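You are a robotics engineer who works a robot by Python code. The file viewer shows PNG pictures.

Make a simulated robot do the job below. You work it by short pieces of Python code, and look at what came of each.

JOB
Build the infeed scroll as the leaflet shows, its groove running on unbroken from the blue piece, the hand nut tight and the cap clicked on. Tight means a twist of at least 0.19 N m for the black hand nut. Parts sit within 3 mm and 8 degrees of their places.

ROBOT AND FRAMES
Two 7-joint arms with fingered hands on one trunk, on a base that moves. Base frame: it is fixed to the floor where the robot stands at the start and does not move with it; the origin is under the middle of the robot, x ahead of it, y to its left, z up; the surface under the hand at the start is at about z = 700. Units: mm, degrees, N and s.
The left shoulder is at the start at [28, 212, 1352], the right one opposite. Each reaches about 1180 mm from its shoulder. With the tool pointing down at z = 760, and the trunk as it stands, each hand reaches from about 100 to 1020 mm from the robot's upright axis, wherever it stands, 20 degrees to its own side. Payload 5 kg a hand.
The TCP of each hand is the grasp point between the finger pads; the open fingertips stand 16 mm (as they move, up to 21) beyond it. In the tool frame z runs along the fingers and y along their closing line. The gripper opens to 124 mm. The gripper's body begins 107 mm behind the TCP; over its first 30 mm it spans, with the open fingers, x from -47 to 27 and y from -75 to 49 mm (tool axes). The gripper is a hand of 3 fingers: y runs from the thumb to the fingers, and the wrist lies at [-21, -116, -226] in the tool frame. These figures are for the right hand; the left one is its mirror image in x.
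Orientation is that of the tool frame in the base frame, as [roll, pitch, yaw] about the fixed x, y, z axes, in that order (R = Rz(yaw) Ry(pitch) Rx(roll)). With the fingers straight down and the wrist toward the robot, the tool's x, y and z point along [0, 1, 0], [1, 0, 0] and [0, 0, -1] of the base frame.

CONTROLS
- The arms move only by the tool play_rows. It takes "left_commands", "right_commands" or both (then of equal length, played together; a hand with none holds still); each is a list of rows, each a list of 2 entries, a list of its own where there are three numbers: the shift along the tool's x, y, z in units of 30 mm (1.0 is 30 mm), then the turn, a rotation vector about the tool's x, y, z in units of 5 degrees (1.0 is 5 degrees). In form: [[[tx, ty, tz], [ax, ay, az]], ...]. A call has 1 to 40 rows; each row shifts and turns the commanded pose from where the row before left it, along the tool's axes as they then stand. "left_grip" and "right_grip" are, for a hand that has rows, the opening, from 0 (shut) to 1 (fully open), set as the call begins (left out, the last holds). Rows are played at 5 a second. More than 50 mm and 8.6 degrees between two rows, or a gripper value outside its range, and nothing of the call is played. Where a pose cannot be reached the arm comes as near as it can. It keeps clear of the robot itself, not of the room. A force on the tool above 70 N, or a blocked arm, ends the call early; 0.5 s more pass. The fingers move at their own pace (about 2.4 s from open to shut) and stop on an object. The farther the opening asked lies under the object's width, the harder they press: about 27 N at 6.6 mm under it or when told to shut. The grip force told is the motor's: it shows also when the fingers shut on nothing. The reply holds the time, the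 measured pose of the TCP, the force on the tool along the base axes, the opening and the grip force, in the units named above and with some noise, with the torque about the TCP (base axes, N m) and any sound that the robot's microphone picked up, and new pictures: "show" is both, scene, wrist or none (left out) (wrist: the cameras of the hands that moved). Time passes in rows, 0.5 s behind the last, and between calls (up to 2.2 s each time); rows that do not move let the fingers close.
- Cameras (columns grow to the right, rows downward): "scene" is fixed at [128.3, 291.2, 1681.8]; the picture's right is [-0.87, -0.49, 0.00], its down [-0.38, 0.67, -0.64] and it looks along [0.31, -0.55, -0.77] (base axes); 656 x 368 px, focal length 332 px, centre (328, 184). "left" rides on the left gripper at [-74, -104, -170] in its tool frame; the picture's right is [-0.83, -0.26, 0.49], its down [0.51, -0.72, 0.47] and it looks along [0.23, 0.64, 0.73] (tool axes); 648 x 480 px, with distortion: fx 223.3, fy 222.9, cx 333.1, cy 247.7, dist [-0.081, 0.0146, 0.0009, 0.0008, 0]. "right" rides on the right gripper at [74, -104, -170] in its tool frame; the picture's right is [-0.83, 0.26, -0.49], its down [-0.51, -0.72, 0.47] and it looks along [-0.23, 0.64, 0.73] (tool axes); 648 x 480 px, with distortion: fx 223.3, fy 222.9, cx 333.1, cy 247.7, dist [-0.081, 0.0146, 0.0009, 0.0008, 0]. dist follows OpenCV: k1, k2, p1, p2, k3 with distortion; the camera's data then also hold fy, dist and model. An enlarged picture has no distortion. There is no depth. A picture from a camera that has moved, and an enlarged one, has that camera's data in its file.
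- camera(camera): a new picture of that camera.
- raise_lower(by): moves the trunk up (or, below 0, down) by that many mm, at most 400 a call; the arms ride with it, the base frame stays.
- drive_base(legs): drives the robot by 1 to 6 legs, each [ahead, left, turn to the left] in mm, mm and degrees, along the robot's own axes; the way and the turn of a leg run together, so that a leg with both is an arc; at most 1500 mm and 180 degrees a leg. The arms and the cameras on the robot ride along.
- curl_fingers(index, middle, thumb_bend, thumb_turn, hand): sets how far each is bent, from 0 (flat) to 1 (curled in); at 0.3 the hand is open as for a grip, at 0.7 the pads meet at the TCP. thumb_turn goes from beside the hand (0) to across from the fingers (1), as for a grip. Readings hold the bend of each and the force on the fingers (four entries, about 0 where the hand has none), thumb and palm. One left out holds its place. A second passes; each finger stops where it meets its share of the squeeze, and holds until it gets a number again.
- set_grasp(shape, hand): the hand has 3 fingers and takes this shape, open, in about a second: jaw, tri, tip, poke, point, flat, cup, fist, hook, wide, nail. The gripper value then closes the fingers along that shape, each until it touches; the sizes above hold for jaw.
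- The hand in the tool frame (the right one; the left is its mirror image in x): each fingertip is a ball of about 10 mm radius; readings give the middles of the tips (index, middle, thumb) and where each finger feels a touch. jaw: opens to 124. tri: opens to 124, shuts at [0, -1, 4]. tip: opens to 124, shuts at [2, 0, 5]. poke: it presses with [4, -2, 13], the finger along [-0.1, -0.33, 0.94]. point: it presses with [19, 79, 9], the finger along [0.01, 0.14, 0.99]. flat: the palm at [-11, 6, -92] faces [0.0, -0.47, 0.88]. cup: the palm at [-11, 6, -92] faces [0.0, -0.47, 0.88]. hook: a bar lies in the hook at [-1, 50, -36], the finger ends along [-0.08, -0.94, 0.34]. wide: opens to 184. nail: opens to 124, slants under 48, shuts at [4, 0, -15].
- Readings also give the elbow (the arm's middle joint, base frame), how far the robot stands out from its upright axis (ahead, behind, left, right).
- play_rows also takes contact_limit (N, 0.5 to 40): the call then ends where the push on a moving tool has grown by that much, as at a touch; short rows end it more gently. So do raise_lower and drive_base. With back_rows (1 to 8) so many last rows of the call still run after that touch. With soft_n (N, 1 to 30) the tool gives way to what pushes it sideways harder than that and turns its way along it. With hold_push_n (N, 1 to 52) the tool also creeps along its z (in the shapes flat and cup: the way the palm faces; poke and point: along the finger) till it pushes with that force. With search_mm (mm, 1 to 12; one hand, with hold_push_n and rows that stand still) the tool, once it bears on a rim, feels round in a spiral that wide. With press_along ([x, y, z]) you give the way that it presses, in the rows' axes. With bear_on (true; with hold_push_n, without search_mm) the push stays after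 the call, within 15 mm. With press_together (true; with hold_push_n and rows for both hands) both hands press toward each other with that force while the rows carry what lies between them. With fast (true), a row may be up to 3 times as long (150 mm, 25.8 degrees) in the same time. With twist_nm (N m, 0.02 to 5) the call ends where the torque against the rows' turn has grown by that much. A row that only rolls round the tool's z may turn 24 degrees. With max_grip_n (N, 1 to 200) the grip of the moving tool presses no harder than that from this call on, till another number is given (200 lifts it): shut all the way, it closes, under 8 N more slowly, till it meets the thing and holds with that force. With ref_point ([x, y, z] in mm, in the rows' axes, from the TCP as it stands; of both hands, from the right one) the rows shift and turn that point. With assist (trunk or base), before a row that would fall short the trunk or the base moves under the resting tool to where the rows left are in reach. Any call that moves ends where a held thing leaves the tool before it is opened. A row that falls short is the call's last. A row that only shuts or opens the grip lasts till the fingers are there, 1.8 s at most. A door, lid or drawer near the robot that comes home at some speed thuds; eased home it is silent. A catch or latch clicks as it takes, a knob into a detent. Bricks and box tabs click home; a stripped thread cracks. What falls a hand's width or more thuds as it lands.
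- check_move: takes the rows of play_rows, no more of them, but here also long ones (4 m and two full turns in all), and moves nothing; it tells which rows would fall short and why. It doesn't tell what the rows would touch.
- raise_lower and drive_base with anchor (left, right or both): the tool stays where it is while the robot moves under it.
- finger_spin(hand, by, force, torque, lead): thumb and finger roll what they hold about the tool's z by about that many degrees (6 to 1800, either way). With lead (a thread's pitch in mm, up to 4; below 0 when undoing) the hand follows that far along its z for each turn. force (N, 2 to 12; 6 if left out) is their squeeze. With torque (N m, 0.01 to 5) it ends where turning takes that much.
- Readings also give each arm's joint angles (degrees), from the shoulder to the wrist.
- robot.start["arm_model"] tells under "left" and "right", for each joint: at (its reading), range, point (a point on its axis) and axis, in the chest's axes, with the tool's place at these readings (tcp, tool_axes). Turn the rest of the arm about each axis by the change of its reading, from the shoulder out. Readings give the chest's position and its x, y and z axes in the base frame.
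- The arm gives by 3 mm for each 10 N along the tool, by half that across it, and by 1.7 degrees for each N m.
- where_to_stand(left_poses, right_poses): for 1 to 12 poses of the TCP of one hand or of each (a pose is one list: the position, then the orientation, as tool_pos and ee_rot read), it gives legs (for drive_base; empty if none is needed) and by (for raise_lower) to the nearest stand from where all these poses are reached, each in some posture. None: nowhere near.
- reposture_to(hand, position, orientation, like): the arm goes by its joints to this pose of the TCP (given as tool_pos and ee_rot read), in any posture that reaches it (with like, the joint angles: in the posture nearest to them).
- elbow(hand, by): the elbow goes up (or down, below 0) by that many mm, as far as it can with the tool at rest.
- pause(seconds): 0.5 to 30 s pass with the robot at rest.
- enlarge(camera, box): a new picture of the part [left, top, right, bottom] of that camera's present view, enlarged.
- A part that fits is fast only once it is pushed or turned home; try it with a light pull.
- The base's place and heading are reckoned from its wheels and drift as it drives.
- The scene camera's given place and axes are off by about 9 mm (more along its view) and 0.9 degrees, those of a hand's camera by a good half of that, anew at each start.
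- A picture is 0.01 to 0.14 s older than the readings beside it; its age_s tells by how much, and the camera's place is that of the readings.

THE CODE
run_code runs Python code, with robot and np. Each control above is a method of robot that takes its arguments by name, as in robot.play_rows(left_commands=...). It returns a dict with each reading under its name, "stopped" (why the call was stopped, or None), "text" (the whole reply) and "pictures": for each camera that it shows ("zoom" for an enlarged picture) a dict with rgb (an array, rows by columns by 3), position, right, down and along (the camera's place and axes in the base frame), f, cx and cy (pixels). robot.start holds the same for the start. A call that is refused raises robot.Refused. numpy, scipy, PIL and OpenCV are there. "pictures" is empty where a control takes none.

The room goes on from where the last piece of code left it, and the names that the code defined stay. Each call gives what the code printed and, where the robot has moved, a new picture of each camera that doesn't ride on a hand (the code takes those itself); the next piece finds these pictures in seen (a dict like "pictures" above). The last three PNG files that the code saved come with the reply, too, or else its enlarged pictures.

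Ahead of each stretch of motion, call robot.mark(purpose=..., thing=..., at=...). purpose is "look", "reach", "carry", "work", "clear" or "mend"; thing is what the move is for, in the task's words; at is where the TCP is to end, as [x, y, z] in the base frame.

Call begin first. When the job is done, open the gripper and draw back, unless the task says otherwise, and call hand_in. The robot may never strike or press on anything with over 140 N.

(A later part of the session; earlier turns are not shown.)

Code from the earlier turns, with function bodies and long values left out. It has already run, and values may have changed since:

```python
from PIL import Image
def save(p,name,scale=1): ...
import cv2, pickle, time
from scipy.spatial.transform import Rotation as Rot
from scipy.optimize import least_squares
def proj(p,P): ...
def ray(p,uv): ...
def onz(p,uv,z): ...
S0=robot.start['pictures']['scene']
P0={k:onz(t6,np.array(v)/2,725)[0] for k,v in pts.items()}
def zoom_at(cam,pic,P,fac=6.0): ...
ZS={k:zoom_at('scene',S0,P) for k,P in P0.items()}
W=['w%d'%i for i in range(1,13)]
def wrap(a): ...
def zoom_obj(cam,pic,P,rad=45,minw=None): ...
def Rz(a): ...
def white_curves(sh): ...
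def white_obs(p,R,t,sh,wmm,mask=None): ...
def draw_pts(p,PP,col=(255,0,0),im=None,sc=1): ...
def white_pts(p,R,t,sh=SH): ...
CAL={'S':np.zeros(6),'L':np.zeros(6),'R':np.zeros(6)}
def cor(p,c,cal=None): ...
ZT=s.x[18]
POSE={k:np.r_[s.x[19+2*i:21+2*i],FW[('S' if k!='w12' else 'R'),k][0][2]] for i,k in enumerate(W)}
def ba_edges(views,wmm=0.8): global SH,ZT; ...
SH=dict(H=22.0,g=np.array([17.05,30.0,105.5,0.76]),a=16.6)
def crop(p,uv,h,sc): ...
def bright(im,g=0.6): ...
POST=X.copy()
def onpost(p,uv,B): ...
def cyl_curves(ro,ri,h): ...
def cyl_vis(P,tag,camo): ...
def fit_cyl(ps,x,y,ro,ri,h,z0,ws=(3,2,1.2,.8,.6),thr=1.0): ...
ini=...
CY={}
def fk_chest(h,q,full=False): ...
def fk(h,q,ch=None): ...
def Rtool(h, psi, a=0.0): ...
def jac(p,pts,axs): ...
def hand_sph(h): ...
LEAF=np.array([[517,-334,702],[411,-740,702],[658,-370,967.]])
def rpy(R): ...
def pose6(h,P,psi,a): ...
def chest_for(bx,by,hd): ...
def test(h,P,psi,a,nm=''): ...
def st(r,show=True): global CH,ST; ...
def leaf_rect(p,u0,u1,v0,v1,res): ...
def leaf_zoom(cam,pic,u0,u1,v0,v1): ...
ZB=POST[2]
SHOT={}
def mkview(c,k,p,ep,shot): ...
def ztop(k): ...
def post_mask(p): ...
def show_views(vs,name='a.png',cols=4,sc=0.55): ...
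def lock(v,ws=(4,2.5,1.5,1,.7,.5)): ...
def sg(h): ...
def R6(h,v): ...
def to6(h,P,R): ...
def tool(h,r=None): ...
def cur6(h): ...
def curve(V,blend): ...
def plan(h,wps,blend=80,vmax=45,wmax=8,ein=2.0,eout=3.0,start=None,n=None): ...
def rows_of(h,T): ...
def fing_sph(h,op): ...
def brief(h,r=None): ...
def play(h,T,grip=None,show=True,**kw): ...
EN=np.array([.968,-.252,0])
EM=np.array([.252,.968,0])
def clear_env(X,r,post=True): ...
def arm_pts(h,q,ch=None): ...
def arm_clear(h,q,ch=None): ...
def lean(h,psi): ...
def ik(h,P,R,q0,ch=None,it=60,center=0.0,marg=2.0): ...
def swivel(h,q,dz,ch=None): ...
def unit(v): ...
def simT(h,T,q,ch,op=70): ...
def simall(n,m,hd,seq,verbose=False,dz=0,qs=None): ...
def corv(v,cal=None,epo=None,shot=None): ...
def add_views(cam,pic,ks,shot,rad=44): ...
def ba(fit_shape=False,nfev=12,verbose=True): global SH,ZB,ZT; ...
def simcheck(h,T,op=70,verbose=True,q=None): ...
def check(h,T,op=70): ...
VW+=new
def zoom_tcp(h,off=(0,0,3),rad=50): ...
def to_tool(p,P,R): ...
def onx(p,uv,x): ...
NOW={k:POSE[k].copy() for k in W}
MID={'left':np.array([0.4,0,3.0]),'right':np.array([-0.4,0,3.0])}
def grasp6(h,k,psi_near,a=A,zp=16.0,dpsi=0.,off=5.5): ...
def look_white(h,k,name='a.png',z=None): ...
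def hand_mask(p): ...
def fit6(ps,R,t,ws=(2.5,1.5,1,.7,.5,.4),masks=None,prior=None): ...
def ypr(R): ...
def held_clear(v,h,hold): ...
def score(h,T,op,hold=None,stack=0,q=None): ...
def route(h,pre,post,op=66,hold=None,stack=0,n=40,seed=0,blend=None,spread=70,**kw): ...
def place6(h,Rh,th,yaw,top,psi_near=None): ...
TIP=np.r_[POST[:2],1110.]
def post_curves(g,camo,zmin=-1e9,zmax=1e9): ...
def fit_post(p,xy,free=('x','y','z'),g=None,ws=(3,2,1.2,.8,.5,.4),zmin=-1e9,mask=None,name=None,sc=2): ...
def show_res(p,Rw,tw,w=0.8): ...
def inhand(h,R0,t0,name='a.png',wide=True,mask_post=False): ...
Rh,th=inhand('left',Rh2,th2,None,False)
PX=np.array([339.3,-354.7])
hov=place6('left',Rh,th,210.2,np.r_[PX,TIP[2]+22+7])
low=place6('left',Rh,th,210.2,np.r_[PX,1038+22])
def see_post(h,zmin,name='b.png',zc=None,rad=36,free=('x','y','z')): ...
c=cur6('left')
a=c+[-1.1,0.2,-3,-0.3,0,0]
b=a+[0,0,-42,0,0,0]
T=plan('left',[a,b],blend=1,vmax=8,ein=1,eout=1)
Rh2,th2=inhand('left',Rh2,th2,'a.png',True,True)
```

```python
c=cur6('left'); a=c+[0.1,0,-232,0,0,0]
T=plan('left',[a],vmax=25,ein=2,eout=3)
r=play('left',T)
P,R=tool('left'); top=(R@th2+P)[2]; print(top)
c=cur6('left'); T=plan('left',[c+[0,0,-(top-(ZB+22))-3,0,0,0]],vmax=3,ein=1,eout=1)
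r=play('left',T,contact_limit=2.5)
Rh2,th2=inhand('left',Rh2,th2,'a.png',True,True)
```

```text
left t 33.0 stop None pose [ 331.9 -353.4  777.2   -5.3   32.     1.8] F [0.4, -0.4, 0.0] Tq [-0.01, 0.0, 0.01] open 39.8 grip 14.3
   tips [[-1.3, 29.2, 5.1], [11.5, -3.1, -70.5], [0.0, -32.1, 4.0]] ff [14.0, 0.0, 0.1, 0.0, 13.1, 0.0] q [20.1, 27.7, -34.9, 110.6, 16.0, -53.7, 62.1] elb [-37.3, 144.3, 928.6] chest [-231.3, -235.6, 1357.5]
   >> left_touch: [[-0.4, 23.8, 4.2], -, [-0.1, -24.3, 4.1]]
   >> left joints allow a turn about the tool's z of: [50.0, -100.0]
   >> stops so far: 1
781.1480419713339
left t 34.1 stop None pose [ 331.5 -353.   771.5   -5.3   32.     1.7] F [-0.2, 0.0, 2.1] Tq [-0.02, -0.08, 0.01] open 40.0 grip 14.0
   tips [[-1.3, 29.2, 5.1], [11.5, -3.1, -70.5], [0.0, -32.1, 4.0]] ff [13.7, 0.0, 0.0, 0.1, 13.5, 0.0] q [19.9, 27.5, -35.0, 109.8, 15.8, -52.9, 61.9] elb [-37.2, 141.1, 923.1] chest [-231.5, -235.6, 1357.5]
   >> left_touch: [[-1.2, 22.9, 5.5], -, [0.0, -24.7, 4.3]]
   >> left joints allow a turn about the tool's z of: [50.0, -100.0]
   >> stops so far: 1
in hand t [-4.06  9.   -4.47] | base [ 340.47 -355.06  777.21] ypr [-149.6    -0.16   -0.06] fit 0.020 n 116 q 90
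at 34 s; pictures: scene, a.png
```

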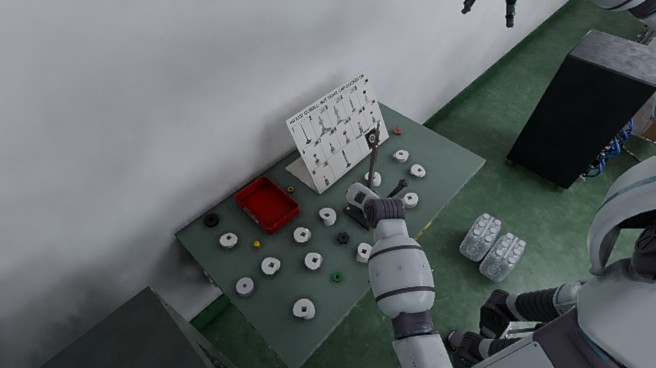

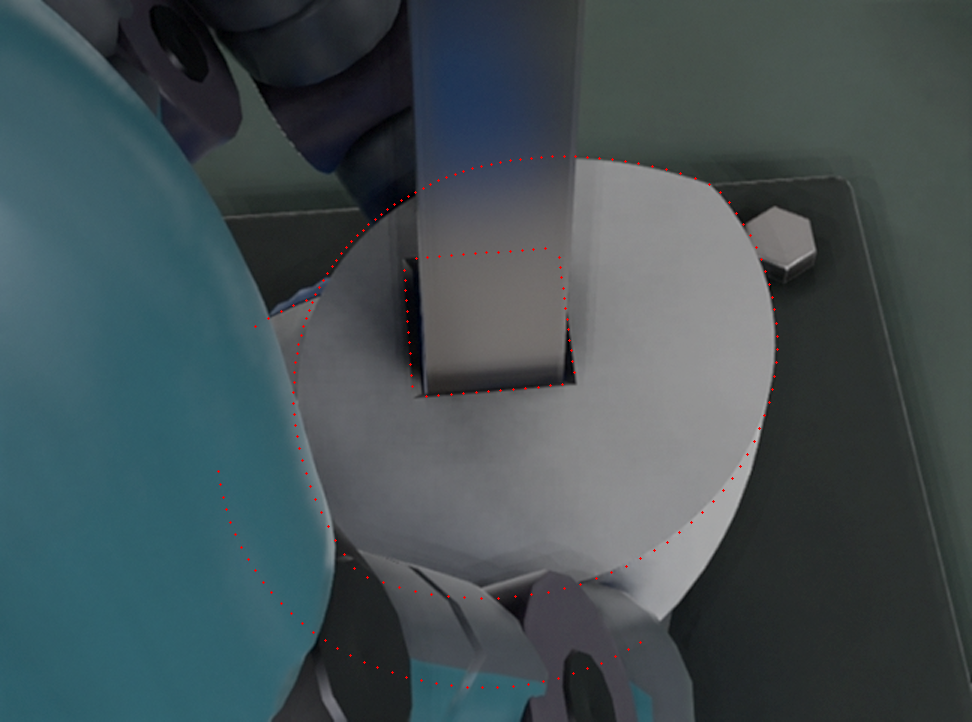

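```python
robot.mark(purpose='clear',thing='white scroll piece 1',at=cur6('left')[:3].tolist())
c=cur6('left'); r=play('left',np.array([c,c]),grip=0.63)
LEFT_ON={k:(31,22) for k in W if k!='w8'}; LEFT_ON.update(disc=(25,12),cap=(9,17),pulley=(25,20),green=(15,8),brass=(10.5,12),bearing=(18.5,12),nut=(22,16))
# small parts in the present frame
for k,((u_,v_),ro,ri,h_) in ini.items():
    uv=proj(ZS[k],P0[k]+[(180-v_)/4,(180-u_)/4,0]); p=cor(ZS[k],'S'); X=onz(p,uv,ZT+CY[k][4])[0]
    CY[k],e=fit_cyl([p],X[0],X[1],*CY[k][2:],ZT,ws=(1.2,.8,.6)); NOW[k]=np.r_[CY[k][:2],0]; print(k,CY[k],e)
NOW['nut']=np.r_[onz(cor(ZS['nut'],'S'),proj(ZS['nut'],P0['nut']+[-.5,0,0]),ZT+15)[0][:2],0]; print(NOW['nut'])
for k in W:
    if k!='w8': NOW[k]=POSE[k].copy()
STACK=[ZB+22]
TRAY=np.array([[727,-292],[541,-239],[578,-108],[765,-160.]])
def seg_d(X,a,b):
    t=np.clip((X-a)@(b-a)/((b-a)@(b-a)),0,1); return np.linalg.norm(X-a-t[:,None]*(b-a),axis=1)
def clear_env(X,r,post=True):
    d={}
    rho=np.hypot(X[:,0]-POST[0],X[:,1]-POST[1])
    d['post']=(np.hypot(np.maximum(rho-9,0),np.maximum(X[:,2]-TIP[2],0))-r).min()
    d['wall']=(826-X@EN-r).min()
    a=LEAF[1]-LEAF[0]; b=LEAF[2]-LEAF[0]; Y=X-LEAF[0]-[2,-4,-2]
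    C=np.clip(Y@a/(a@a),0,1)[:,None]*a+np.clip(Y@b/(b@b),0,1)[:,None]*b
    d['leaf']=(np.linalg.norm(Y-C,axis=1)-r).min()
    d['table']=(X[:,2]-ZT-r).min()
    dm=np.maximum(385-X@EM,0); dz=np.maximum(X[:,2]-1000,0); dn=np.maximum(X@EN-520,0)
    d['cab']=(np.sqrt(dm**2+dz**2+dn**2)-r).min()
    d['stack']=(np.hypot(np.maximum(rho-30,0),np.maximum(X[:,2]-STACK[0],0))-r).min()
    if X[:,2].min()<800:
        d['tray']=(np.hypot(np.min([seg_d(X[:,:2],TRAY[i-1],TRAY[i]) for i in range(4)],0),np.maximum(X[:,2]-737,0))-r-2).min()
        Y=X-POST; d['plate']=(np.sqrt(np.maximum(np.abs(Y@EN)-60,0)**2+np.maximum(np.abs(Y@EM)-60,0)**2+np.maximum(X[:,2]-711,0)**2)-r).min()
        for k,(rr,hh) in LEFT_ON.items():
            if k in IGN: continue
            x=(np.hypot(np.maximum(np.hypot(X[:,0]-NOW[k][0],X[:,1]-NOW[k][1])-rr,0),np.maximum(X[:,2]-ZT-hh,0))-r).min()
            if x<40: d[k]=x
    return d
IGN=set()
def fing_sph(h,op):
    y=op/2
    S=np.array([(0,y+11,5,10),(0,-y-14,2,14),(0,y+17,-15,13),(0,-y-23,-30,20),(0,y*.6+45,-37,14),(0,-y*.5-50,-55,24),(-13,-4,-57,11),(-15,4,-39,12),(-15,35,-42,13),(6,55,-78,20),(-22,55,-78,20),(5,25,-100,22),(-25,25,-100,22),(3,-5,-117,24),(-25,-5,-117,24),(1,-35,-135,26),(-25,-35,-135,26),(0,-60,-90,28)],float)
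    if h=='left': S[:,0]*=-1
    return S
def score(h,T,op,hold=None,stack=0,q=None):
    q,emax,w=simcheck(h,T,op,False,q); c=len(T)+emax*2
    for k,(x,i) in w.items():
        if i<=0 or i>=len(T)-2: continue
        need={'f_table':-5,'cab':45,'f_cab':45,'post':40,'stack':35,'f_post':28,'f_stack':20,'sing':50,'f_leaf':25}.get(k,15 if k.startswith('f_') else 30)
        c+=max(0,need-x)*(0.3 if k.startswith(('lim','sing')) else 1)
    if hold is not None: c+=max(0,16-min(held_clear(v,h,hold)['held'] for v in T))
    return c
CMD={'left':cur6('left'),'right':cur6('right')}
def play(h,T,grip=None,show=True,**kw):
    a={h+'_commands':rows_of(h,T)}
    if grip is not None: a[h+'_grip']=float(grip)
    r=st(robot.play_rows(**a,**kw)); m=cur6(h)
    c=CMD[h]+(T[-1]-T[0]); m[3]=c[3]+wrap(m[3]-c[3])
    CMD[h]=m if r['stopped'] else c+0.25*(m-c)
    if show: brief(h)
    return r
_plan=plan
def plan(h,wps,start=None,**kw): return _plan(h,wps,start=CMD[h] if start is None else start,**kw)
def lv(h,psi,d,up): return np.r_[lean(h,psi)*d+[0,0,up],0,0,0]
g=grasp6('left','w6',-108); print(g); IGN={'w6'}
c=CMD['left']
T=route('left',[c+lv('left',c[3],62,35)],[g+lv('left',g[3],36,42),g+[0,0,1,0,0,0]],op=76,blend=[30,400,25],eout=5); check('left',T,76); print(T.round(0))
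```

```text
left t 35.7 stop None pose [ 331.5 -352.8  771.    -5.3   32.1    1.7] F [0.1, -0.8, -0.1] Tq [-0.01, -0.01, 0.02] open 78.7 grip 0.1
   tips [[0.2, 48.9, 4.9], [12.0, -3.4, -58.0], [-0.2, -49.6, 3.6]] ff [0.0, 0.0, 0.0, 0.1, 0.1, 0.1] q [19.9, 27.5, -35.0, 109.7, 15.7, -52.9, 61.9] elb [-37.2, 141.1, 923.1] chest [-231.4, -235.6, 1357.5]
   >> left_mean force: [0.3, 0.04, 0.34]
   >> right_mean force: [0.11, 0.1, -0.08]
   >> left joints allow a turn about the tool's z of: [50.0, -100.0]
   >> stops so far: 1
disc [791.21 -56.31  24.96   0.    11.98] 0.052484897284708794
cap [595.12 -54.73   9.08   0.    13.91] 0.05812464615395105
pulley [538.89  77.75  25.17   6.15  20.09] 0.04549618758217741
green [311.63 -84.54  14.98   6.1    7.86] 0.0456066839300235
brass [ 622.91 -300.71   10.61    6.01   11.79] 0.043240263543524275
bearing [ 393.71 -794.     18.61    5.96   11.99] 0.0539099596065693
[ 357.01 -212.21    0.  ]
[ 444.79 -265.13  718.81 -107.12   32.      0.  ]
route cost 20.4 [0.  0.  0.  0.5]
rows 19 ikerr 0 q [ 67.  14. -60.  29.  97. -93. -78.] elb [ 237.  -46. 1085.] {'cab': (68, 5), 'f_post': (14, 0), 'f_leaf': (33, 16), 'f_table': (4, 19), 'f_stack': (0, 0), 'f_tray': (34, 17), 'f_plate': (5, 19), 'f_w3': (14, 19)}
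every row is in reach
[[ 332. -353.  771.   -5.   32.    2.]
 [ 332. -343.  776.   -5.   32.    2.]
 [ 335. -316.  792.   -5.   32.    2.]
 [ 345. -290.  804.  -11.   32.    2.]
 [ 355. -289.  800.  -18.   32.    1.]
 [ 366. -288.  797.  -26.   32.    1.]
 [ 377. -287.  793.  -34.   32.    1.]
 [ 388. -286.  790.  -41.   32.    1.]
 [ 398. -284.  787.  -49.   32.    1.]
 [ 409. -283.  783.  -57.   32.    1.]
 [ 420. -282.  780.  -65.   32.    1.]
 [ 431. -281.  776.  -72.   32.    1.]
 [ 441. -280.  773.  -80.   32.    0.]
 [ 452. -279.  769.  -88.   32.    0.]
 [ 463. -278.  766.  -95.   32.    0.]
 [ 472. -276.  763. -102.   32.    0.]
 [ 469. -273.  749. -107.   32.    0.]
 [ 456. -268.  733. -107.   32.    0.]
 [ 447. -266.  723. -107.   32.    0.]
 [ 445. -265.  720. -107.   32.    0.]]
at 36 s; pictures: scene
```

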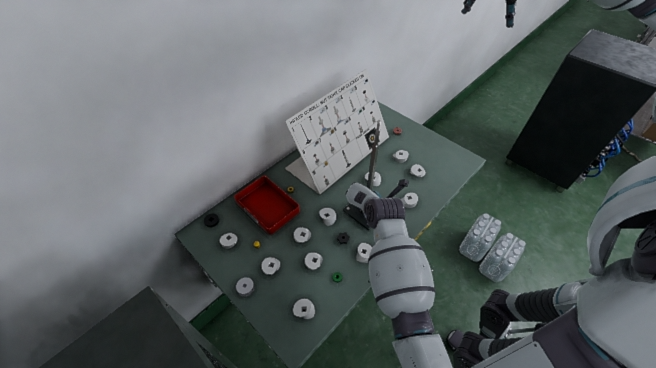

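```python
robot.mark(purpose='reach',thing='white scroll piece 2',at=g[:3].tolist())
r=play('left',T)
def see_on_table(h,k,name='a.png'):
    P,R=tool(h); Rw=Rz(NOW[k][2]); tw=np.r_[NOW[k][:2],ZT+22]
    Ra,ta=inhand(h,R.T@Rw,R.T@(tw-P),name); print('   off by',R@ta+P-tw,wrap(ypr(R@Ra)[0]-NOW[k][2])); return Ra,ta
Rh,th=see_on_table('left','w6')
L7=robot.camera(camera='left')['pictures']['left']; save(L7,'b.png',2)
```

```text
left t 40.0 stop None pose [ 446.1 -266.8  721.  -107.    32.     0.2] F [0.1, 0.0, -0.6] Tq [-0.02, 0.0, 0.01] open 79.1 grip 0.1
   tips [[0.2, 48.9, 4.9], [12.2, -5.0, -56.7], [-0.2, -49.6, 3.6]] ff [0.0, 0.0, 0.0, 0.0, 0.1, 0.1] q [66.1, 13.3, -56.1, 28.4, 93.2, -93.7, -77.6] elb [233.0, -50.7, 1079.7] chest [-231.3, -235.9, 1357.3]
   >> left joints allow a turn about the tool's z of: [0.0, -200.0]
   >> stops so far: 1
in hand t [-4.59 -4.66  1.33] | base [ 443.08 -261.    722.32] ypr [-71.26  -0.09  -0.05] fit 0.023 n 176 q 143
   off by [-2.13 -1.49  0.26] -0.13344873636248167
at 40 s; pictures: scene, a.png, b.png
```

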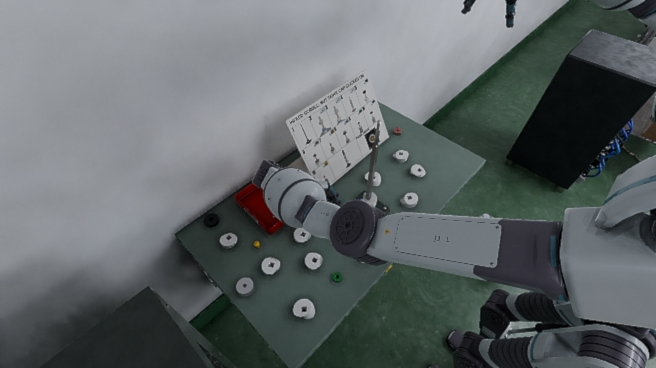

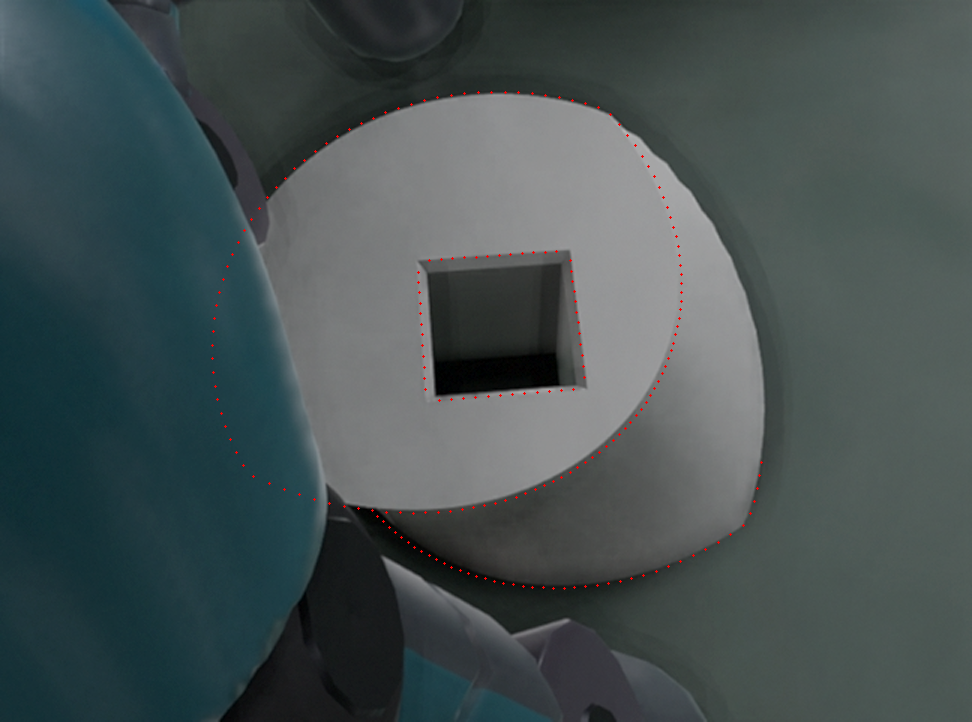

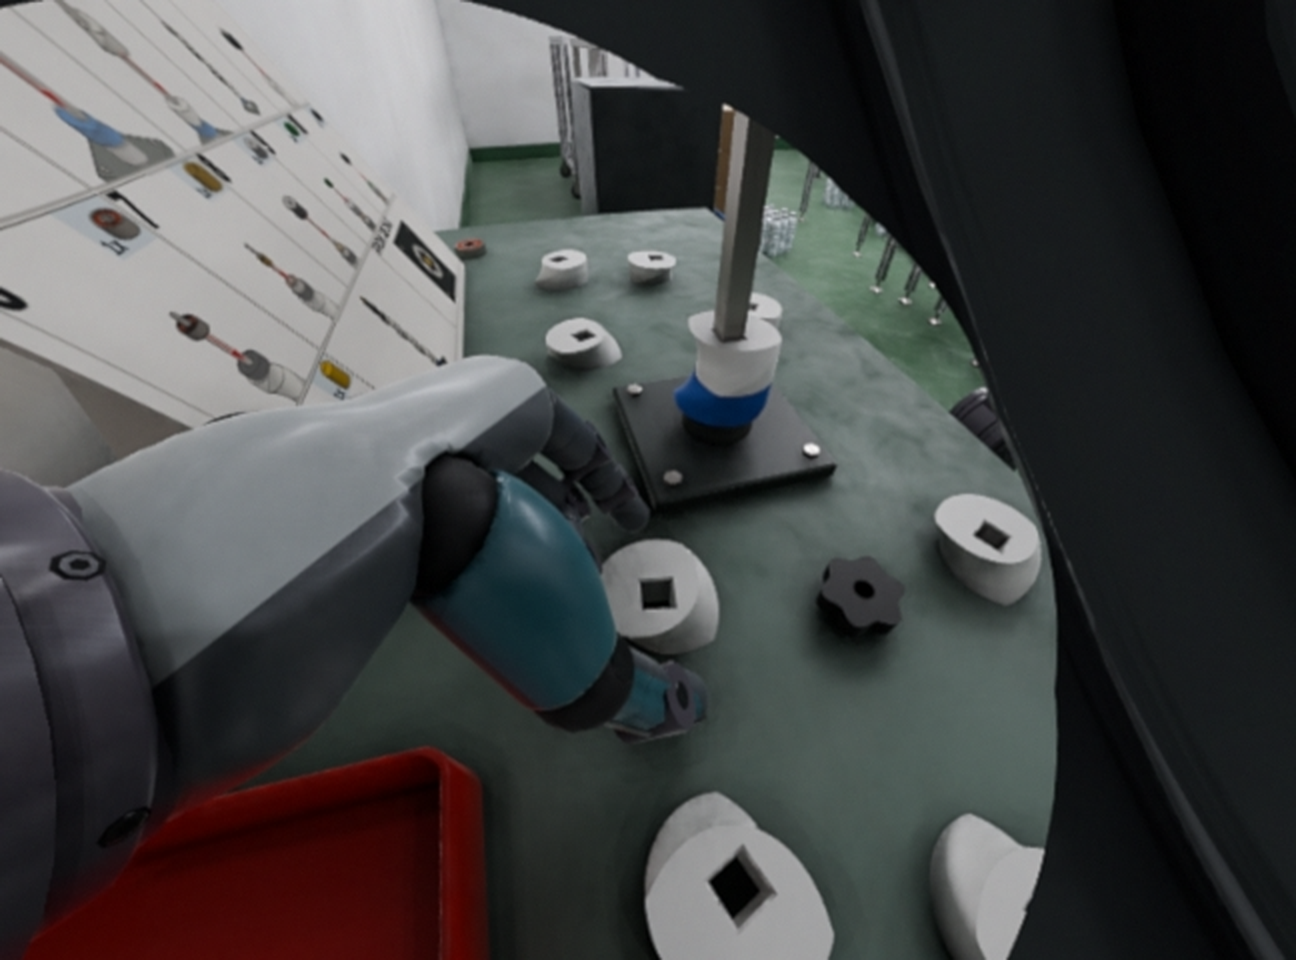

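```python
new=add_views('left',L7,['w6','w7','w12','w10','w11','w3'],'L7')
for v in new: lock(v,(4,3,2,1.5,1,.7,.5)); print(v['c'],v['k'],v['loc']-POSE[v['k']],v['q'])
SHOT_SIG=[.6,.6,.6,.07,.07,.07]
VW+=[v for v in new if v['q'][0]<0.1]; calL_old=CAL['L'].copy(); m=ba(); print(SHOT)
for k in W:
    if k!='w8': NOW[k]=POSE[k].copy()
Rh,th=see_on_table('left','w6',None)
zoom_obj('left',cor(L7,'L'),POST+[0,0,0],45);
```

```text
L w6 [-2.2  -1.57 -0.23] (0.04, 179)
L w7 [-2.51 -1.57  0.06] (0.03, 217)
L w12 [-2.05 -1.81 -0.07] (0.03, 229)
L w10 [-1.93 -1.64 -0.  ] (0.03, 204)
L w11 [-1.91 -1.98 -0.08] (0.03, 206)
L w3 [-2.3  -1.34  0.17] (0.04, 145)
CAL {'S': array([-2.66,  5.53, -1.34, -0.39,  0.24,  0.72]), 'L': array([ 3.56, -0.64,  1.46,  0.1 , -0.23, -0.26]), 'R': array([ 2.31, -3.23, -0.44, -0.51, -0.37, -0.11])} 
sd [1.44 1.32 1.05 0.03 0.07 0.09 0.62 1.12 1.09 0.04 0.07 0.09 1.11 0.88 1.38 0.07 0.07 0.09] 
ZT 700.52+-1.47 ZB 754.52 EPS {0: array([-0.47, -3.01, -0.09]), 1: array([-0.31, -1.89, -0.14])} blue [ 337.5  -355.27  119.86] [0.51 0.52 0.19] med [0.04 0.17] it 2
{'L0': array([-0.35, -0.11, -0.62, -0.04, -0.01, -0.  ]), 'L1': array([ 0.02, -0.08,  0.65,  0.07, -0.03, -0.04]), 'R0': array([ 0.25, -0.18,  0.04, -0.04,  0.02,  0.01]), 'R1': array([ 0.69,  0.28, -0.53, -0.03,  0.02, -0.04]), 'L2': array([-0.51,  0.09, -0.23, -0.03,  0.01, -0.01]), 'L3': array([ 0.89, -0.77,  0.77, -0.04,  0.  ,  0.06]), 'R3': array([-0.84, -0.23,  0.48,  0.04, -0.06,  0.02]), 'L4': array([-0.01,  0.54, -0.78,  0.01, -0.04, -0.03]), 'L7': array([0.11, 0.3 , 0.24, 0.03, 0.05, 0.  ])}
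in hand t [-4.71 -6.46  0.87] | base [ 443.74 -259.32  722.77] ypr [-71.43  -0.08  -0.08] fit 0.021 n 171 q 140
   off by [ 0.29 -0.18  0.25] -0.17096107381723868
at 40 s; pictures: 202_zoom.png, 204_zoom.png, 205_zoom.png
```

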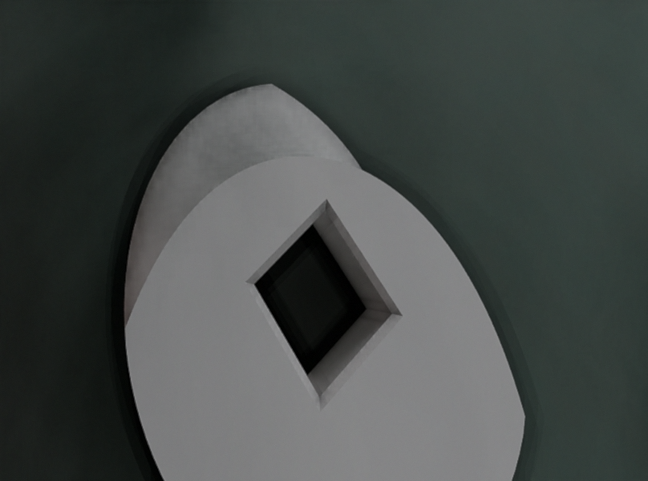

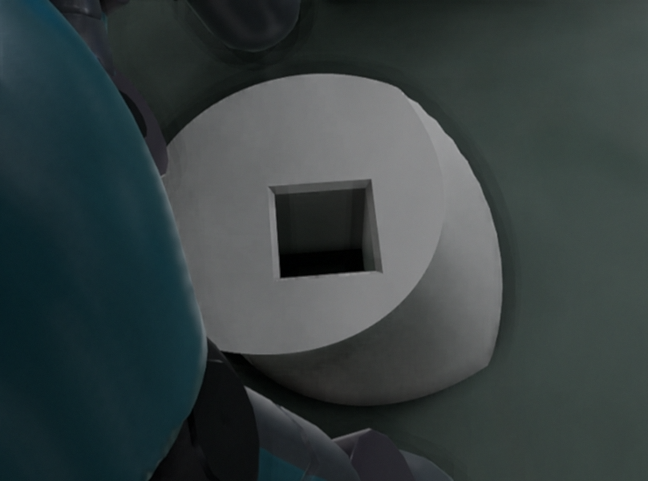

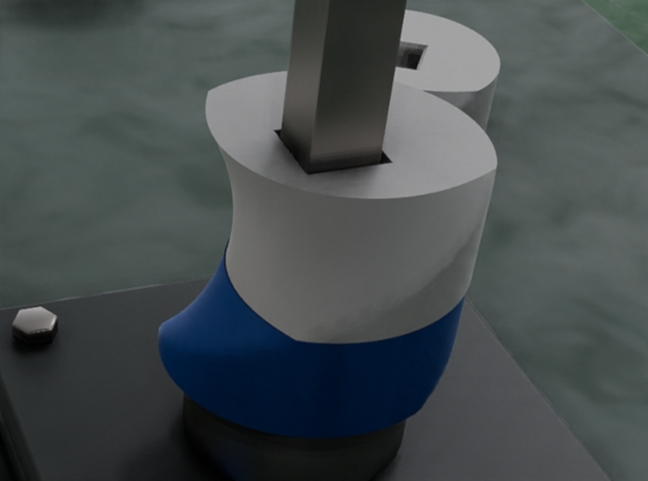

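```python
PX=np.array([337.5,-354.7]); TIP[:2]=PX; TIP[2]=1111.3; STACK[0]=ZB+22
def close_white(h,Rh,th,force=14):
    P,R=tool(h); typeA=Rh[1,0]>0; c=CMD[h]
    # wanted: hole 6.5 off the pads' middle, top face 6.3 above it, 1.5 toward the lean
    want=MID[h]+np.array([0,-1+(-6.5 if typeA else 6.5),0])+R.T@(np.array([0,0,6.3])+lean(h,c[3])*1.5)
    d=R@(th-want); print('type','A' if typeA else 'B','correction',d); assert np.linalg.norm(d)<7
    e=c+np.r_[d,0,0,0]
    r=play(h,np.array([c,e]+[e]*6),grip=0,max_grip_n=force)
    return inhand(h,Rh,th-R.T@d,None)
robot.mark(purpose='reach',thing='white scroll piece 2',at=g[:3].tolist())
Rh,th=close_white('left',Rh,th)
def plan_carry(h,k,Rh,th,n,psi):
    LEFT_ON.pop(k,None)
    hov=place6(h,Rh,th,120.2+90*n,np.r_[PX,TIP[2]+22+9],psi); c=CMD[h]; print('hover',hov)
    best=None
    for az in (0,-45,45,-90,90):
        pre=hov+np.r_[Rz(az)@lean(h,hov[3])*42+[0,0,14],0,0,0]
        T=plan(h,[c+[0,0,45,0,0,0],(c+pre)/2+np.r_[lean(h,hov[3])*50+[0,0,80],0,0,0],pre,hov],blend=[30,400,30]); s=score(h,T,47,(th,31,22))
        if best is None or s<best[0]: best=(s,pre)
    T=route(h,[c+[0,0,45,0,0,0]],[best[1],hov],op=47,hold=(th,31,22)); check(h,T,47)
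    print('held clearance',min(held_clear(v,h,(th,31,22))['held'] for v in T[:-2]))
    return T
def score(h,T,op,hold=None,stack=0,q=None):
    q,emax,w=simcheck(h,T,op,False,q); c=len(T)+emax*2
    for k,(x,i) in w.items():
        if i<=0 or i>=len(T)-2: continue
        need={'f_table':-5,'cab':45,'f_cab':45,'post':40,'stack':35,'f_post':26,'f_stack':20,'sing':50,'f_leaf':25}.get(k,15 if k.startswith('f_') else 30)
        c+=max(0,need-x)*(0.3 if k.startswith(('lim','sing')) else 1)
    if hold is not None:
        TT=np.vstack([T[:-2],(T[:-3]+T[1:-2])/2]); c+=2*max(0,14-min(held_clear(v,h,hold)['held'] for v in TT))
    return c
T=plan_carry('left','w6',Rh,th,2,-97); print(T.round(0))
```

```text
type A correction [-4.8   0.38 -1.79]
left t 41.8 stop None pose [ 441.  -265.7  718.  -107.    32.     0.2] F [0.0, -0.9, 0.9] Tq [0.02, 0.03, 0.01] open 43.2 grip 14.3
   tips [[-0.7, 30.4, 4.9], [12.2, -5.0, -56.7], [-0.3, -35.0, 4.1]] ff [2.8, 0.0, 0.0, 0.0, 2.8, 0.1] q [65.2, 14.0, -56.0, 30.4, 93.2, -93.4, -76.6] elb [230.6, -44.3, 1076.8] chest [-231.3, -235.6, 1357.3]
   >> left_mean force: [-0.1, -0.1, 0.06]
   >> left_touch: [[0.1, 21.7, 4.5], -, [-0.4, -24.7, 1.6]]
   >> right_mean force: [0.09, -0.02, -0.17]
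   >> left joints allow a turn about the tool's z of: [0.0, -200.0]
   >> stops so far: 1
in hand t [ 0.4  -4.07  2.29] | base [ 441.37 -261.55  715.86] ypr [-71.19  -2.99  -0.12] fit 0.053 n 124 q 66
hover [ 338.01 -358.94 1144.24  -93.99   33.62    3.19]
route cost 16.6 [ 37.76  22.74 146.14   0.94]
rows 15 ikerr 0 q [ 73.  28. -47.  92. 105. -96. -11.] elb [ 261.   71. 1152.] {'f_post': (27, 15), 'f_leaf': (43, 0), 'f_table': (2, 0), 'f_stack': (63, 0), 'f_tray': (39, 0), 'f_plate': (12, 0), 'f_w3': (25, 0), 'lim6': (68, 10)}
every row is in reach
held clearance 16.737681179527726
[[ 440. -265.  718. -107.   32.    0.]
 [ 440. -265.  729. -107.   32.    0.]
 [ 441. -266.  760. -107.   32.    0.]
 [ 441. -268.  802. -106.   32.    0.]
 [ 442. -271.  843. -104.   32.    1.]
 [ 443. -274.  885. -103.   33.    1.]
 [ 444. -277.  927. -101.   33.    1.]
 [ 445. -281.  968. -100.   33.    2.]
 [ 444. -286. 1010.  -98.   33.    2.]
 [ 441. -292. 1051.  -97.   33.    3.]
 [ 435. -302. 1091.  -95.   33.    3.]
 [ 420. -320. 1126.  -94.   34.    3.]
 [ 395. -346. 1147.  -94.   34.    3.]
 [ 365. -360. 1152.  -94.   34.    3.]
 [ 345. -359. 1146.  -94.   34.    3.]
 [ 338. -359. 1144.  -94.   34.    3.]]
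at 42 s; pictures: scene, 208_zoom.png
```

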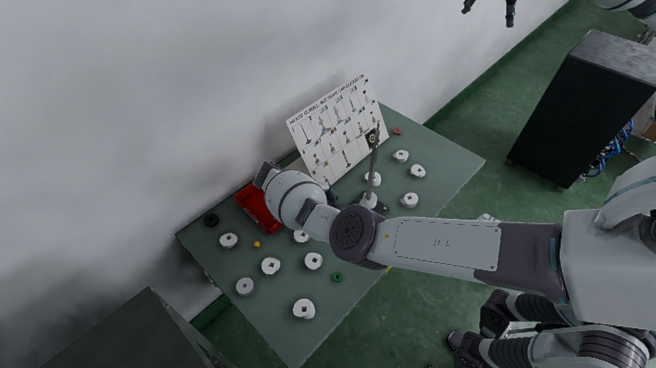

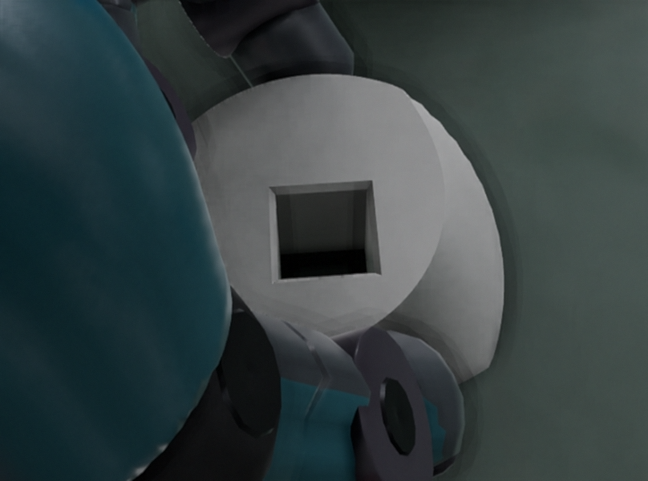

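```python
P,R=tool('left'); zz_=robot.enlarge  # keep
g0=np.array([-1.3,-7.5,-3.5]); zgm=zoom_tcp('left',off=g0,rad=37); pm=to_tool(cor(zgm,'L'),P,R)
Image.fromarray(bright(zgm['rgb'],.7)).save('b.png')
poly=np.array([(95,-60),(160,60),(200,150),(220,220),(240,280),(300,302),(345,322),(380,314),(432,330),(472,372),(490,600),(-200,600),(-200,-60)],float)
THUMB=ray(pm,poly)*150+pm['position']   # points in the left tool frame
def thumb_mask(h,p):
    X=THUMB.copy()
    if h=='right': X[:,0]*=-1
    pg=proj(p,X).astype(np.float32).reshape(-1,1,2)
    return lambda uv: np.array([cv2.pointPolygonTest(pg,(float(u),float(v)),False)<0 for u,v in uv])
def fit6(ps,R,t,ws=(2.5,1.5,1,.7,.5,.4),masks=None,prior=None):
    P=white_curves(SH)[0]
    for w in ws:
        O=[white_obs(p,R,t,SH,w,None if masks is None else masks[i]) for i,p in enumerate(ps)]
        def f(x):
            Rr=Rot.from_rotvec(x[3:],degrees=True).as_matrix()@R; out=[]
            for p,(idx,e,n,ppm) in zip(ps,O):
                r=((proj(p,P[idx]@Rr.T+t+x[:3])-e)*n).sum(1)/ppm; c=w/5; out.append(np.sign(r)*np.sqrt(np.log1p((r/c)**2)))
            if prior is not None: out+=[(t+x[:3]-prior[1])/1.5,Rot.from_matrix(Rr@prior[0].T).as_rotvec(degrees=True)/2.0]
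            return np.concatenate(out)
        s=least_squares(f,np.zeros(6),max_nfev=25)
        R=Rot.from_rotvec(s.x[3:],degrees=True).as_matrix()@R; t=t+s.x[:3]
    r=np.concatenate([((proj(p,P[idx]@R.T+t)-e)*n).sum(1)/ppm for p,(idx,e,n,ppm) in zip(ps,O)])
    return R,t,float(np.median(np.abs(r))),len(r),None
def inhand(h,R0,t0,name='a.png',wide=True,mask_post=False):
    zg=zoom_tcp(h,off=t0,rad=38); P,R=tool(h); p=to_tool(cor(zg,h[0].upper()),P,R); rng=np.random.default_rng(1)
    m1=thumb_mask(h,p); mk=m1
    if mask_post:
        a,b=proj(p,[t0-R0[:,2]*3,t0+R0[:,2]*60]); d=unit(b-a); ppm=p['f']/np.dot(t0-p['position'],p['along'])
        mk=lambda uv:m1(uv)&~((np.abs((uv-a)@[-d[1],d[0]])<(9+0.06*((uv-a)@d)/ppm)*ppm)&((uv-a)@d>4*ppm))
    def qual(Rw,tw):
        idx,ee,nn,ppm=white_obs(p,Rw,tw,SH,.5,mk); r=((proj(p,white_curves(SH)[0][idx]@Rw.T+tw)-ee)*nn).sum(1)/ppm
        return np.exp(-(r/0.08)**2).sum()
    best=None
    for i in range(10):
        if i<4: Ra,ta,e,n,sd=fit6([p],R0,t0+rng.normal(size=3)*(i>0)*1.5,ws=(3.5,2.5,1.5,1,.6,.4)[(i>0):],masks=[mk],prior=(R0,t0))
        else: Ra,ta,e,n,sd=fit6([p],Rot.from_rotvec(rng.normal(size=3)*1.0,degrees=True).as_matrix()@best[1],best[2]+rng.normal(size=3)*.3,ws=(.8,.5,.3),masks=[mk],prior=(R0,t0))
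        qq=qual(Ra,ta)
        if best is None or qq>best[0]: best=(qq,Ra,ta,e,n)
    qq,Rw,tw,e,n=best; global QUAL; QUAL=qq
    print('in hand t',tw,'| base',R@tw+P,'ypr',ypr(R@Rw),'fit %.3f n %d q %.0f'%(e,n,qq))
    if name: Image.fromarray(bright(draw_pts(p,white_pts(p,Rw,tw),sc=1.2),.8)).save(name)
    return Rw,tw
t0=time.time(); Rh,th=inhand('left',R.T@Rz(NOW['w6'][2]),g0,'a.png'); print(time.time()-t0)
T=plan_carry('left','w6',Rh,th,2,-97)
```

```text
in hand t [-1.83 -8.13 -4.68] | base [ 444.28 -258.22  722.96] ypr [-71.89   0.28  -0.09] fit 0.018 n 110 q 92
4.206024885177612
hover [ 335.88 -362.72 1137.36  -95.02   31.77   -0.01]
route cost 17.8 [-31.36 147.08 107.41   0.85]
rows 16 ikerr 0 q [ 72.  30. -47.  94. 105. -93. -12.] elb [ 256.   82. 1148.] {'f_post': (18, 16), 'f_leaf': (43, 0), 'f_table': (2, 0), 'f_stack': (63, 0), 'f_tray': (39, 0), 'f_plate': (12, 0), 'f_w3': (25, 0)}
every row is in reach
held clearance 16.830936578352976
at 42 s; pictures: scene, b.png, a.png
```

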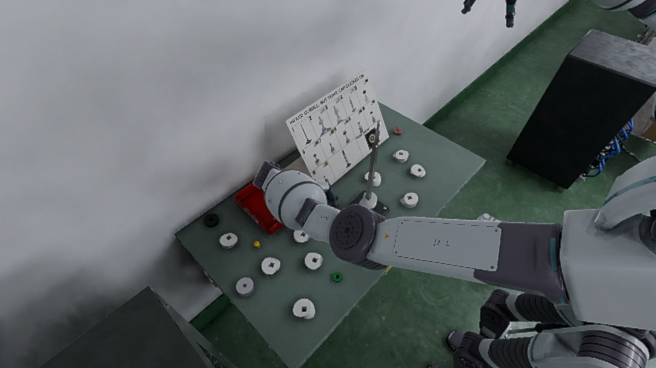

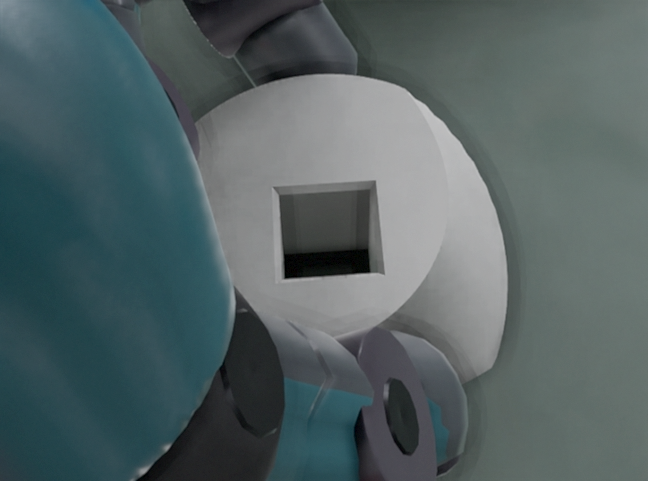

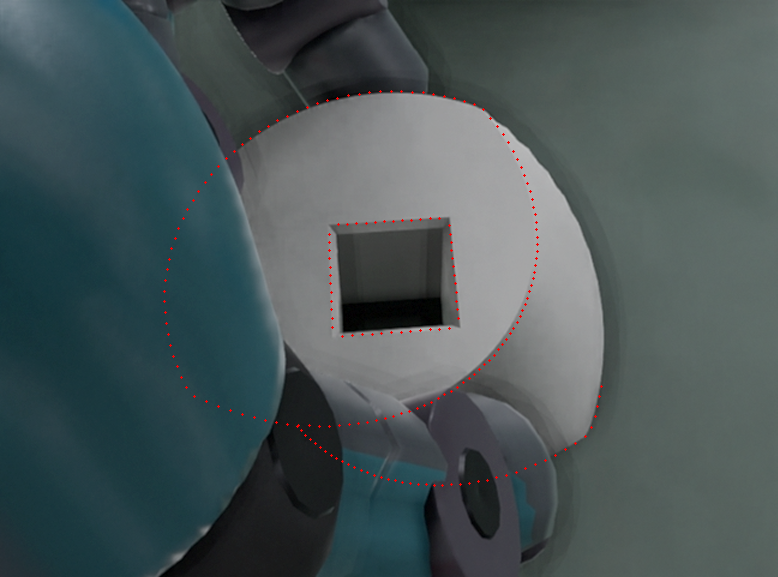

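```python
robot.mark(purpose='carry',thing='white scroll piece 2',at=T[-1][:3].tolist())
r=play('left',T)
Rh,th=inhand('left',Rh,th,'a.png')
save(robot.camera(camera='left')['pictures']['left'],'b.png',1.5)
zs=zoom_at('scene',cor(S0,'S'),TIP); save(zs,'c.png',1.5)
```

```text
left t 45.5 stop None pose [ 337.5 -363.6 1135.5  -95.3   31.7    0.1] F [-0.1, 0.1, -0.4] Tq [-0.01, 0.02, 0.03] open 40.9 grip 14.2
   tips [[-0.7, 28.0, 5.0], [11.8, -2.7, -71.1], [-0.5, -32.2, 3.2]] ff [12.6, 0.0, 0.0, 0.1, 12.2, 0.0] q [73.4, 30.7, -49.6, 93.2, 106.7, -91.0, -13.0] elb [258.8, 87.9, 1158.1] chest [-231.2, -235.8, 1357.3]
   >> left_touch: [[-0.3, 22.3, 5.1], -, [0.9, -25.1, 1.3]]
   >> left joints allow a turn about the tool's z of: [90.0, -220.0]
   >> stops so far: 1
in hand t [-1.46 -8.45 -6.21] | base [ 340.3  -355.39 1141.57] ypr [-61.28   0.41  -0.45] fit 0.029 n 113 q 90
at 45 s; pictures: scene, a.png, b.png, c.png
```

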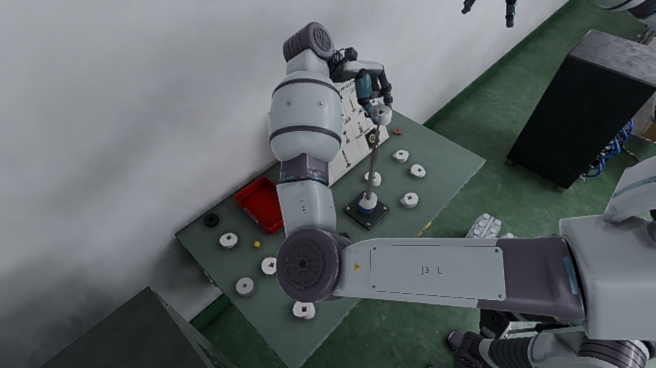

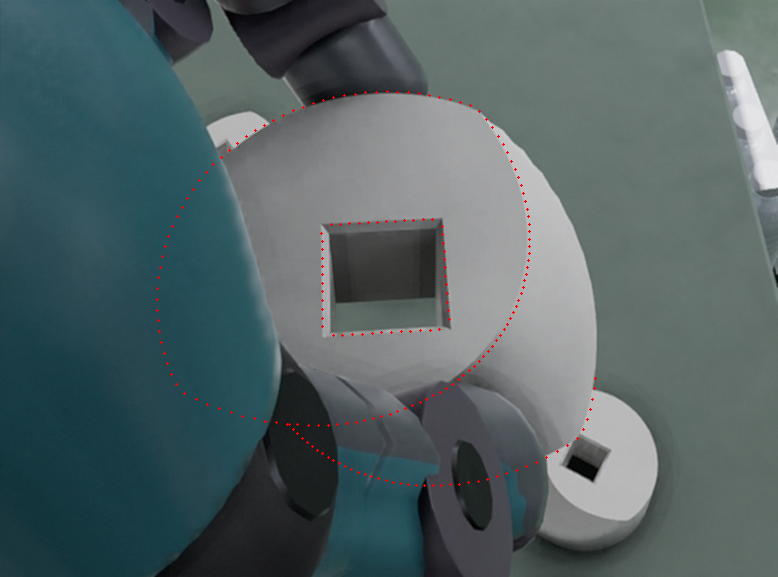

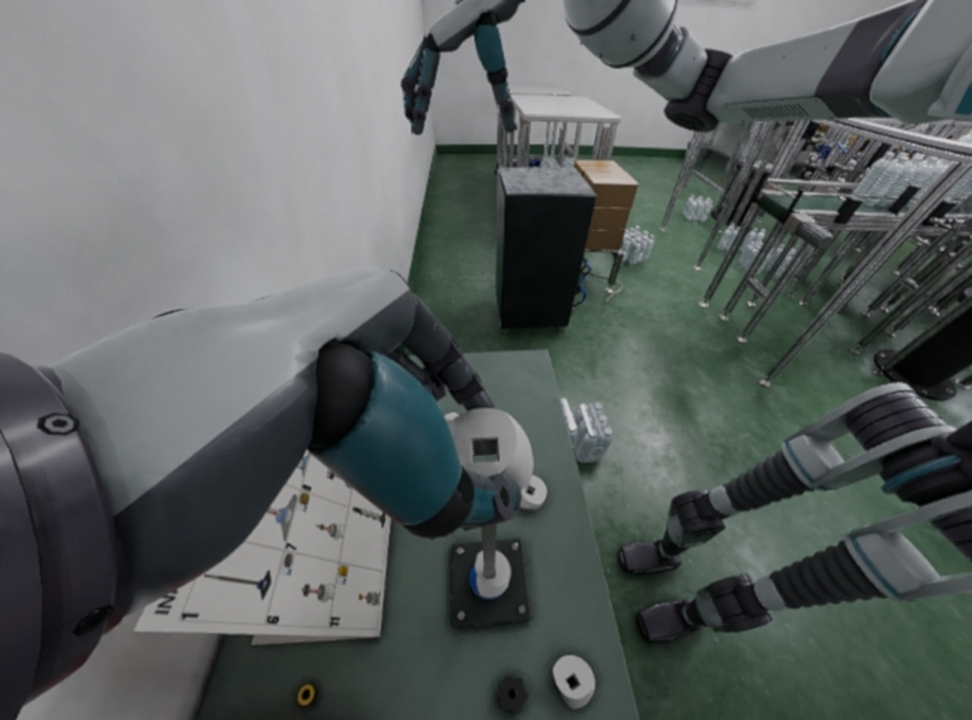

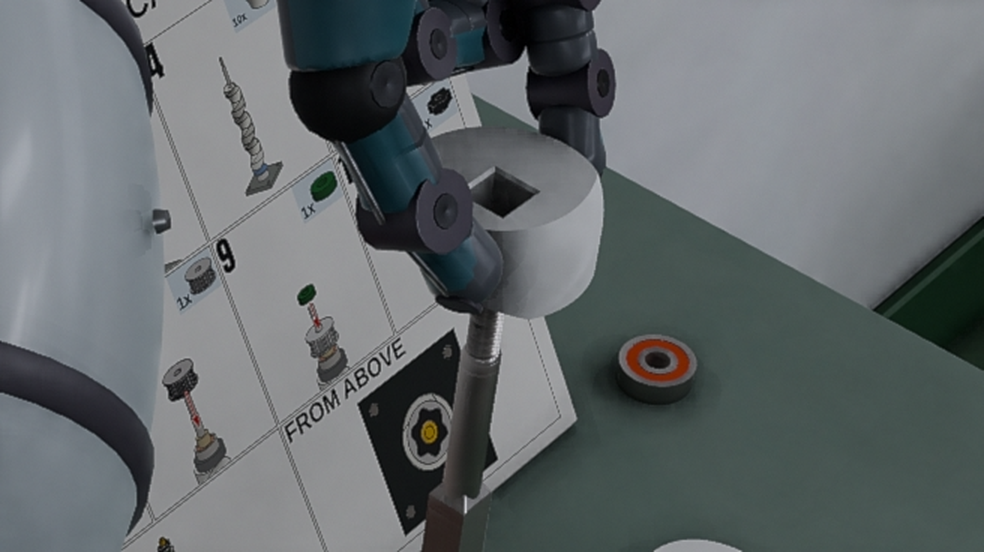

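```python
def cmd_for(h,target):
    d=target-cur6(h); d[3]=wrap(d[3]); return CMD[h]+d
def thread_on(h,Rh,th,n,px=None):
    px=PX if px is None else px
    a=cmd_for(h,place6(h,Rh,th,120.2+90*n,np.r_[px,TIP[2]+22+4])); print('correction',a-CMD[h]); assert np.linalg.norm((a-CMD[h])[:2])<7
    T=plan(h,[a,a+[0,0,-46,0,0,0]],blend=1,vmax=6,wmax=2,ein=1,eout=1)
    r=play(h,T,contact_limit=5); assert not r['stopped']
    return inhand(h,Rh,th,'a.png',mask_post=True)
def tip_offset(h,Rh,th,name=None):
    P,R=tool(h); top=R@th+P
    v=see_post(h,top[2]+4,name=name,zc=TIP[2]-10,rad=25,free=('x','y'))
    d=np.array([v['x'],v['y']])-top[:2]; print('post - hole',d); return d,np.array([v['x'],v['y']])
robot.mark(purpose='carry',thing='white scroll piece 2',at=[337.,-363.,ZB+44-5])
Rh,th=thread_on('left',Rh,th,2)
d,px=tip_offset('left',Rh,th,'b.png')
```

```text
correction [-2.52  0.61 -4.28  1.43 -0.6  -0.1 ]
left t 48.0 stop None pose [ 334.5 -363.  1086.9  -93.5   31.5    0.1] F [-0.6, -0.1, -0.1] Tq [0.03, -0.01, 0.02] open 40.7 grip 14.0
   tips [[-0.7, 28.0, 5.0], [11.8, -2.7, -71.1], [-0.5, -32.2, 3.2]] ff [12.7, 0.0, 0.0, 0.0, 12.4, 0.0] q [69.5, 31.6, -50.2, 93.8, 103.7, -87.9, -14.9] elb [246.5, 99.2, 1135.5] chest [-231.2, -235.7, 1357.3]
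   >> left_touch: [[-1.0, 22.2, 5.2], -, [0.9, -25.2, 2.2]]
   >> left joints allow a turn about the tool's z of: [130.0, -220.0]
   >> stops so far: 1
in hand t [-0.27 -8.69 -6.36] | base [ 338.12 -354.52 1092.48] ypr [-59.41   1.2    1.65] fit 0.042 n 79 q 51
post fit {'x': np.float64(338.73), 'y': np.float64(-356.3)} med 0.021 n 29
post - hole [ 0.6  -1.77]
at 48 s; pictures: scene, a.png, b.png
```

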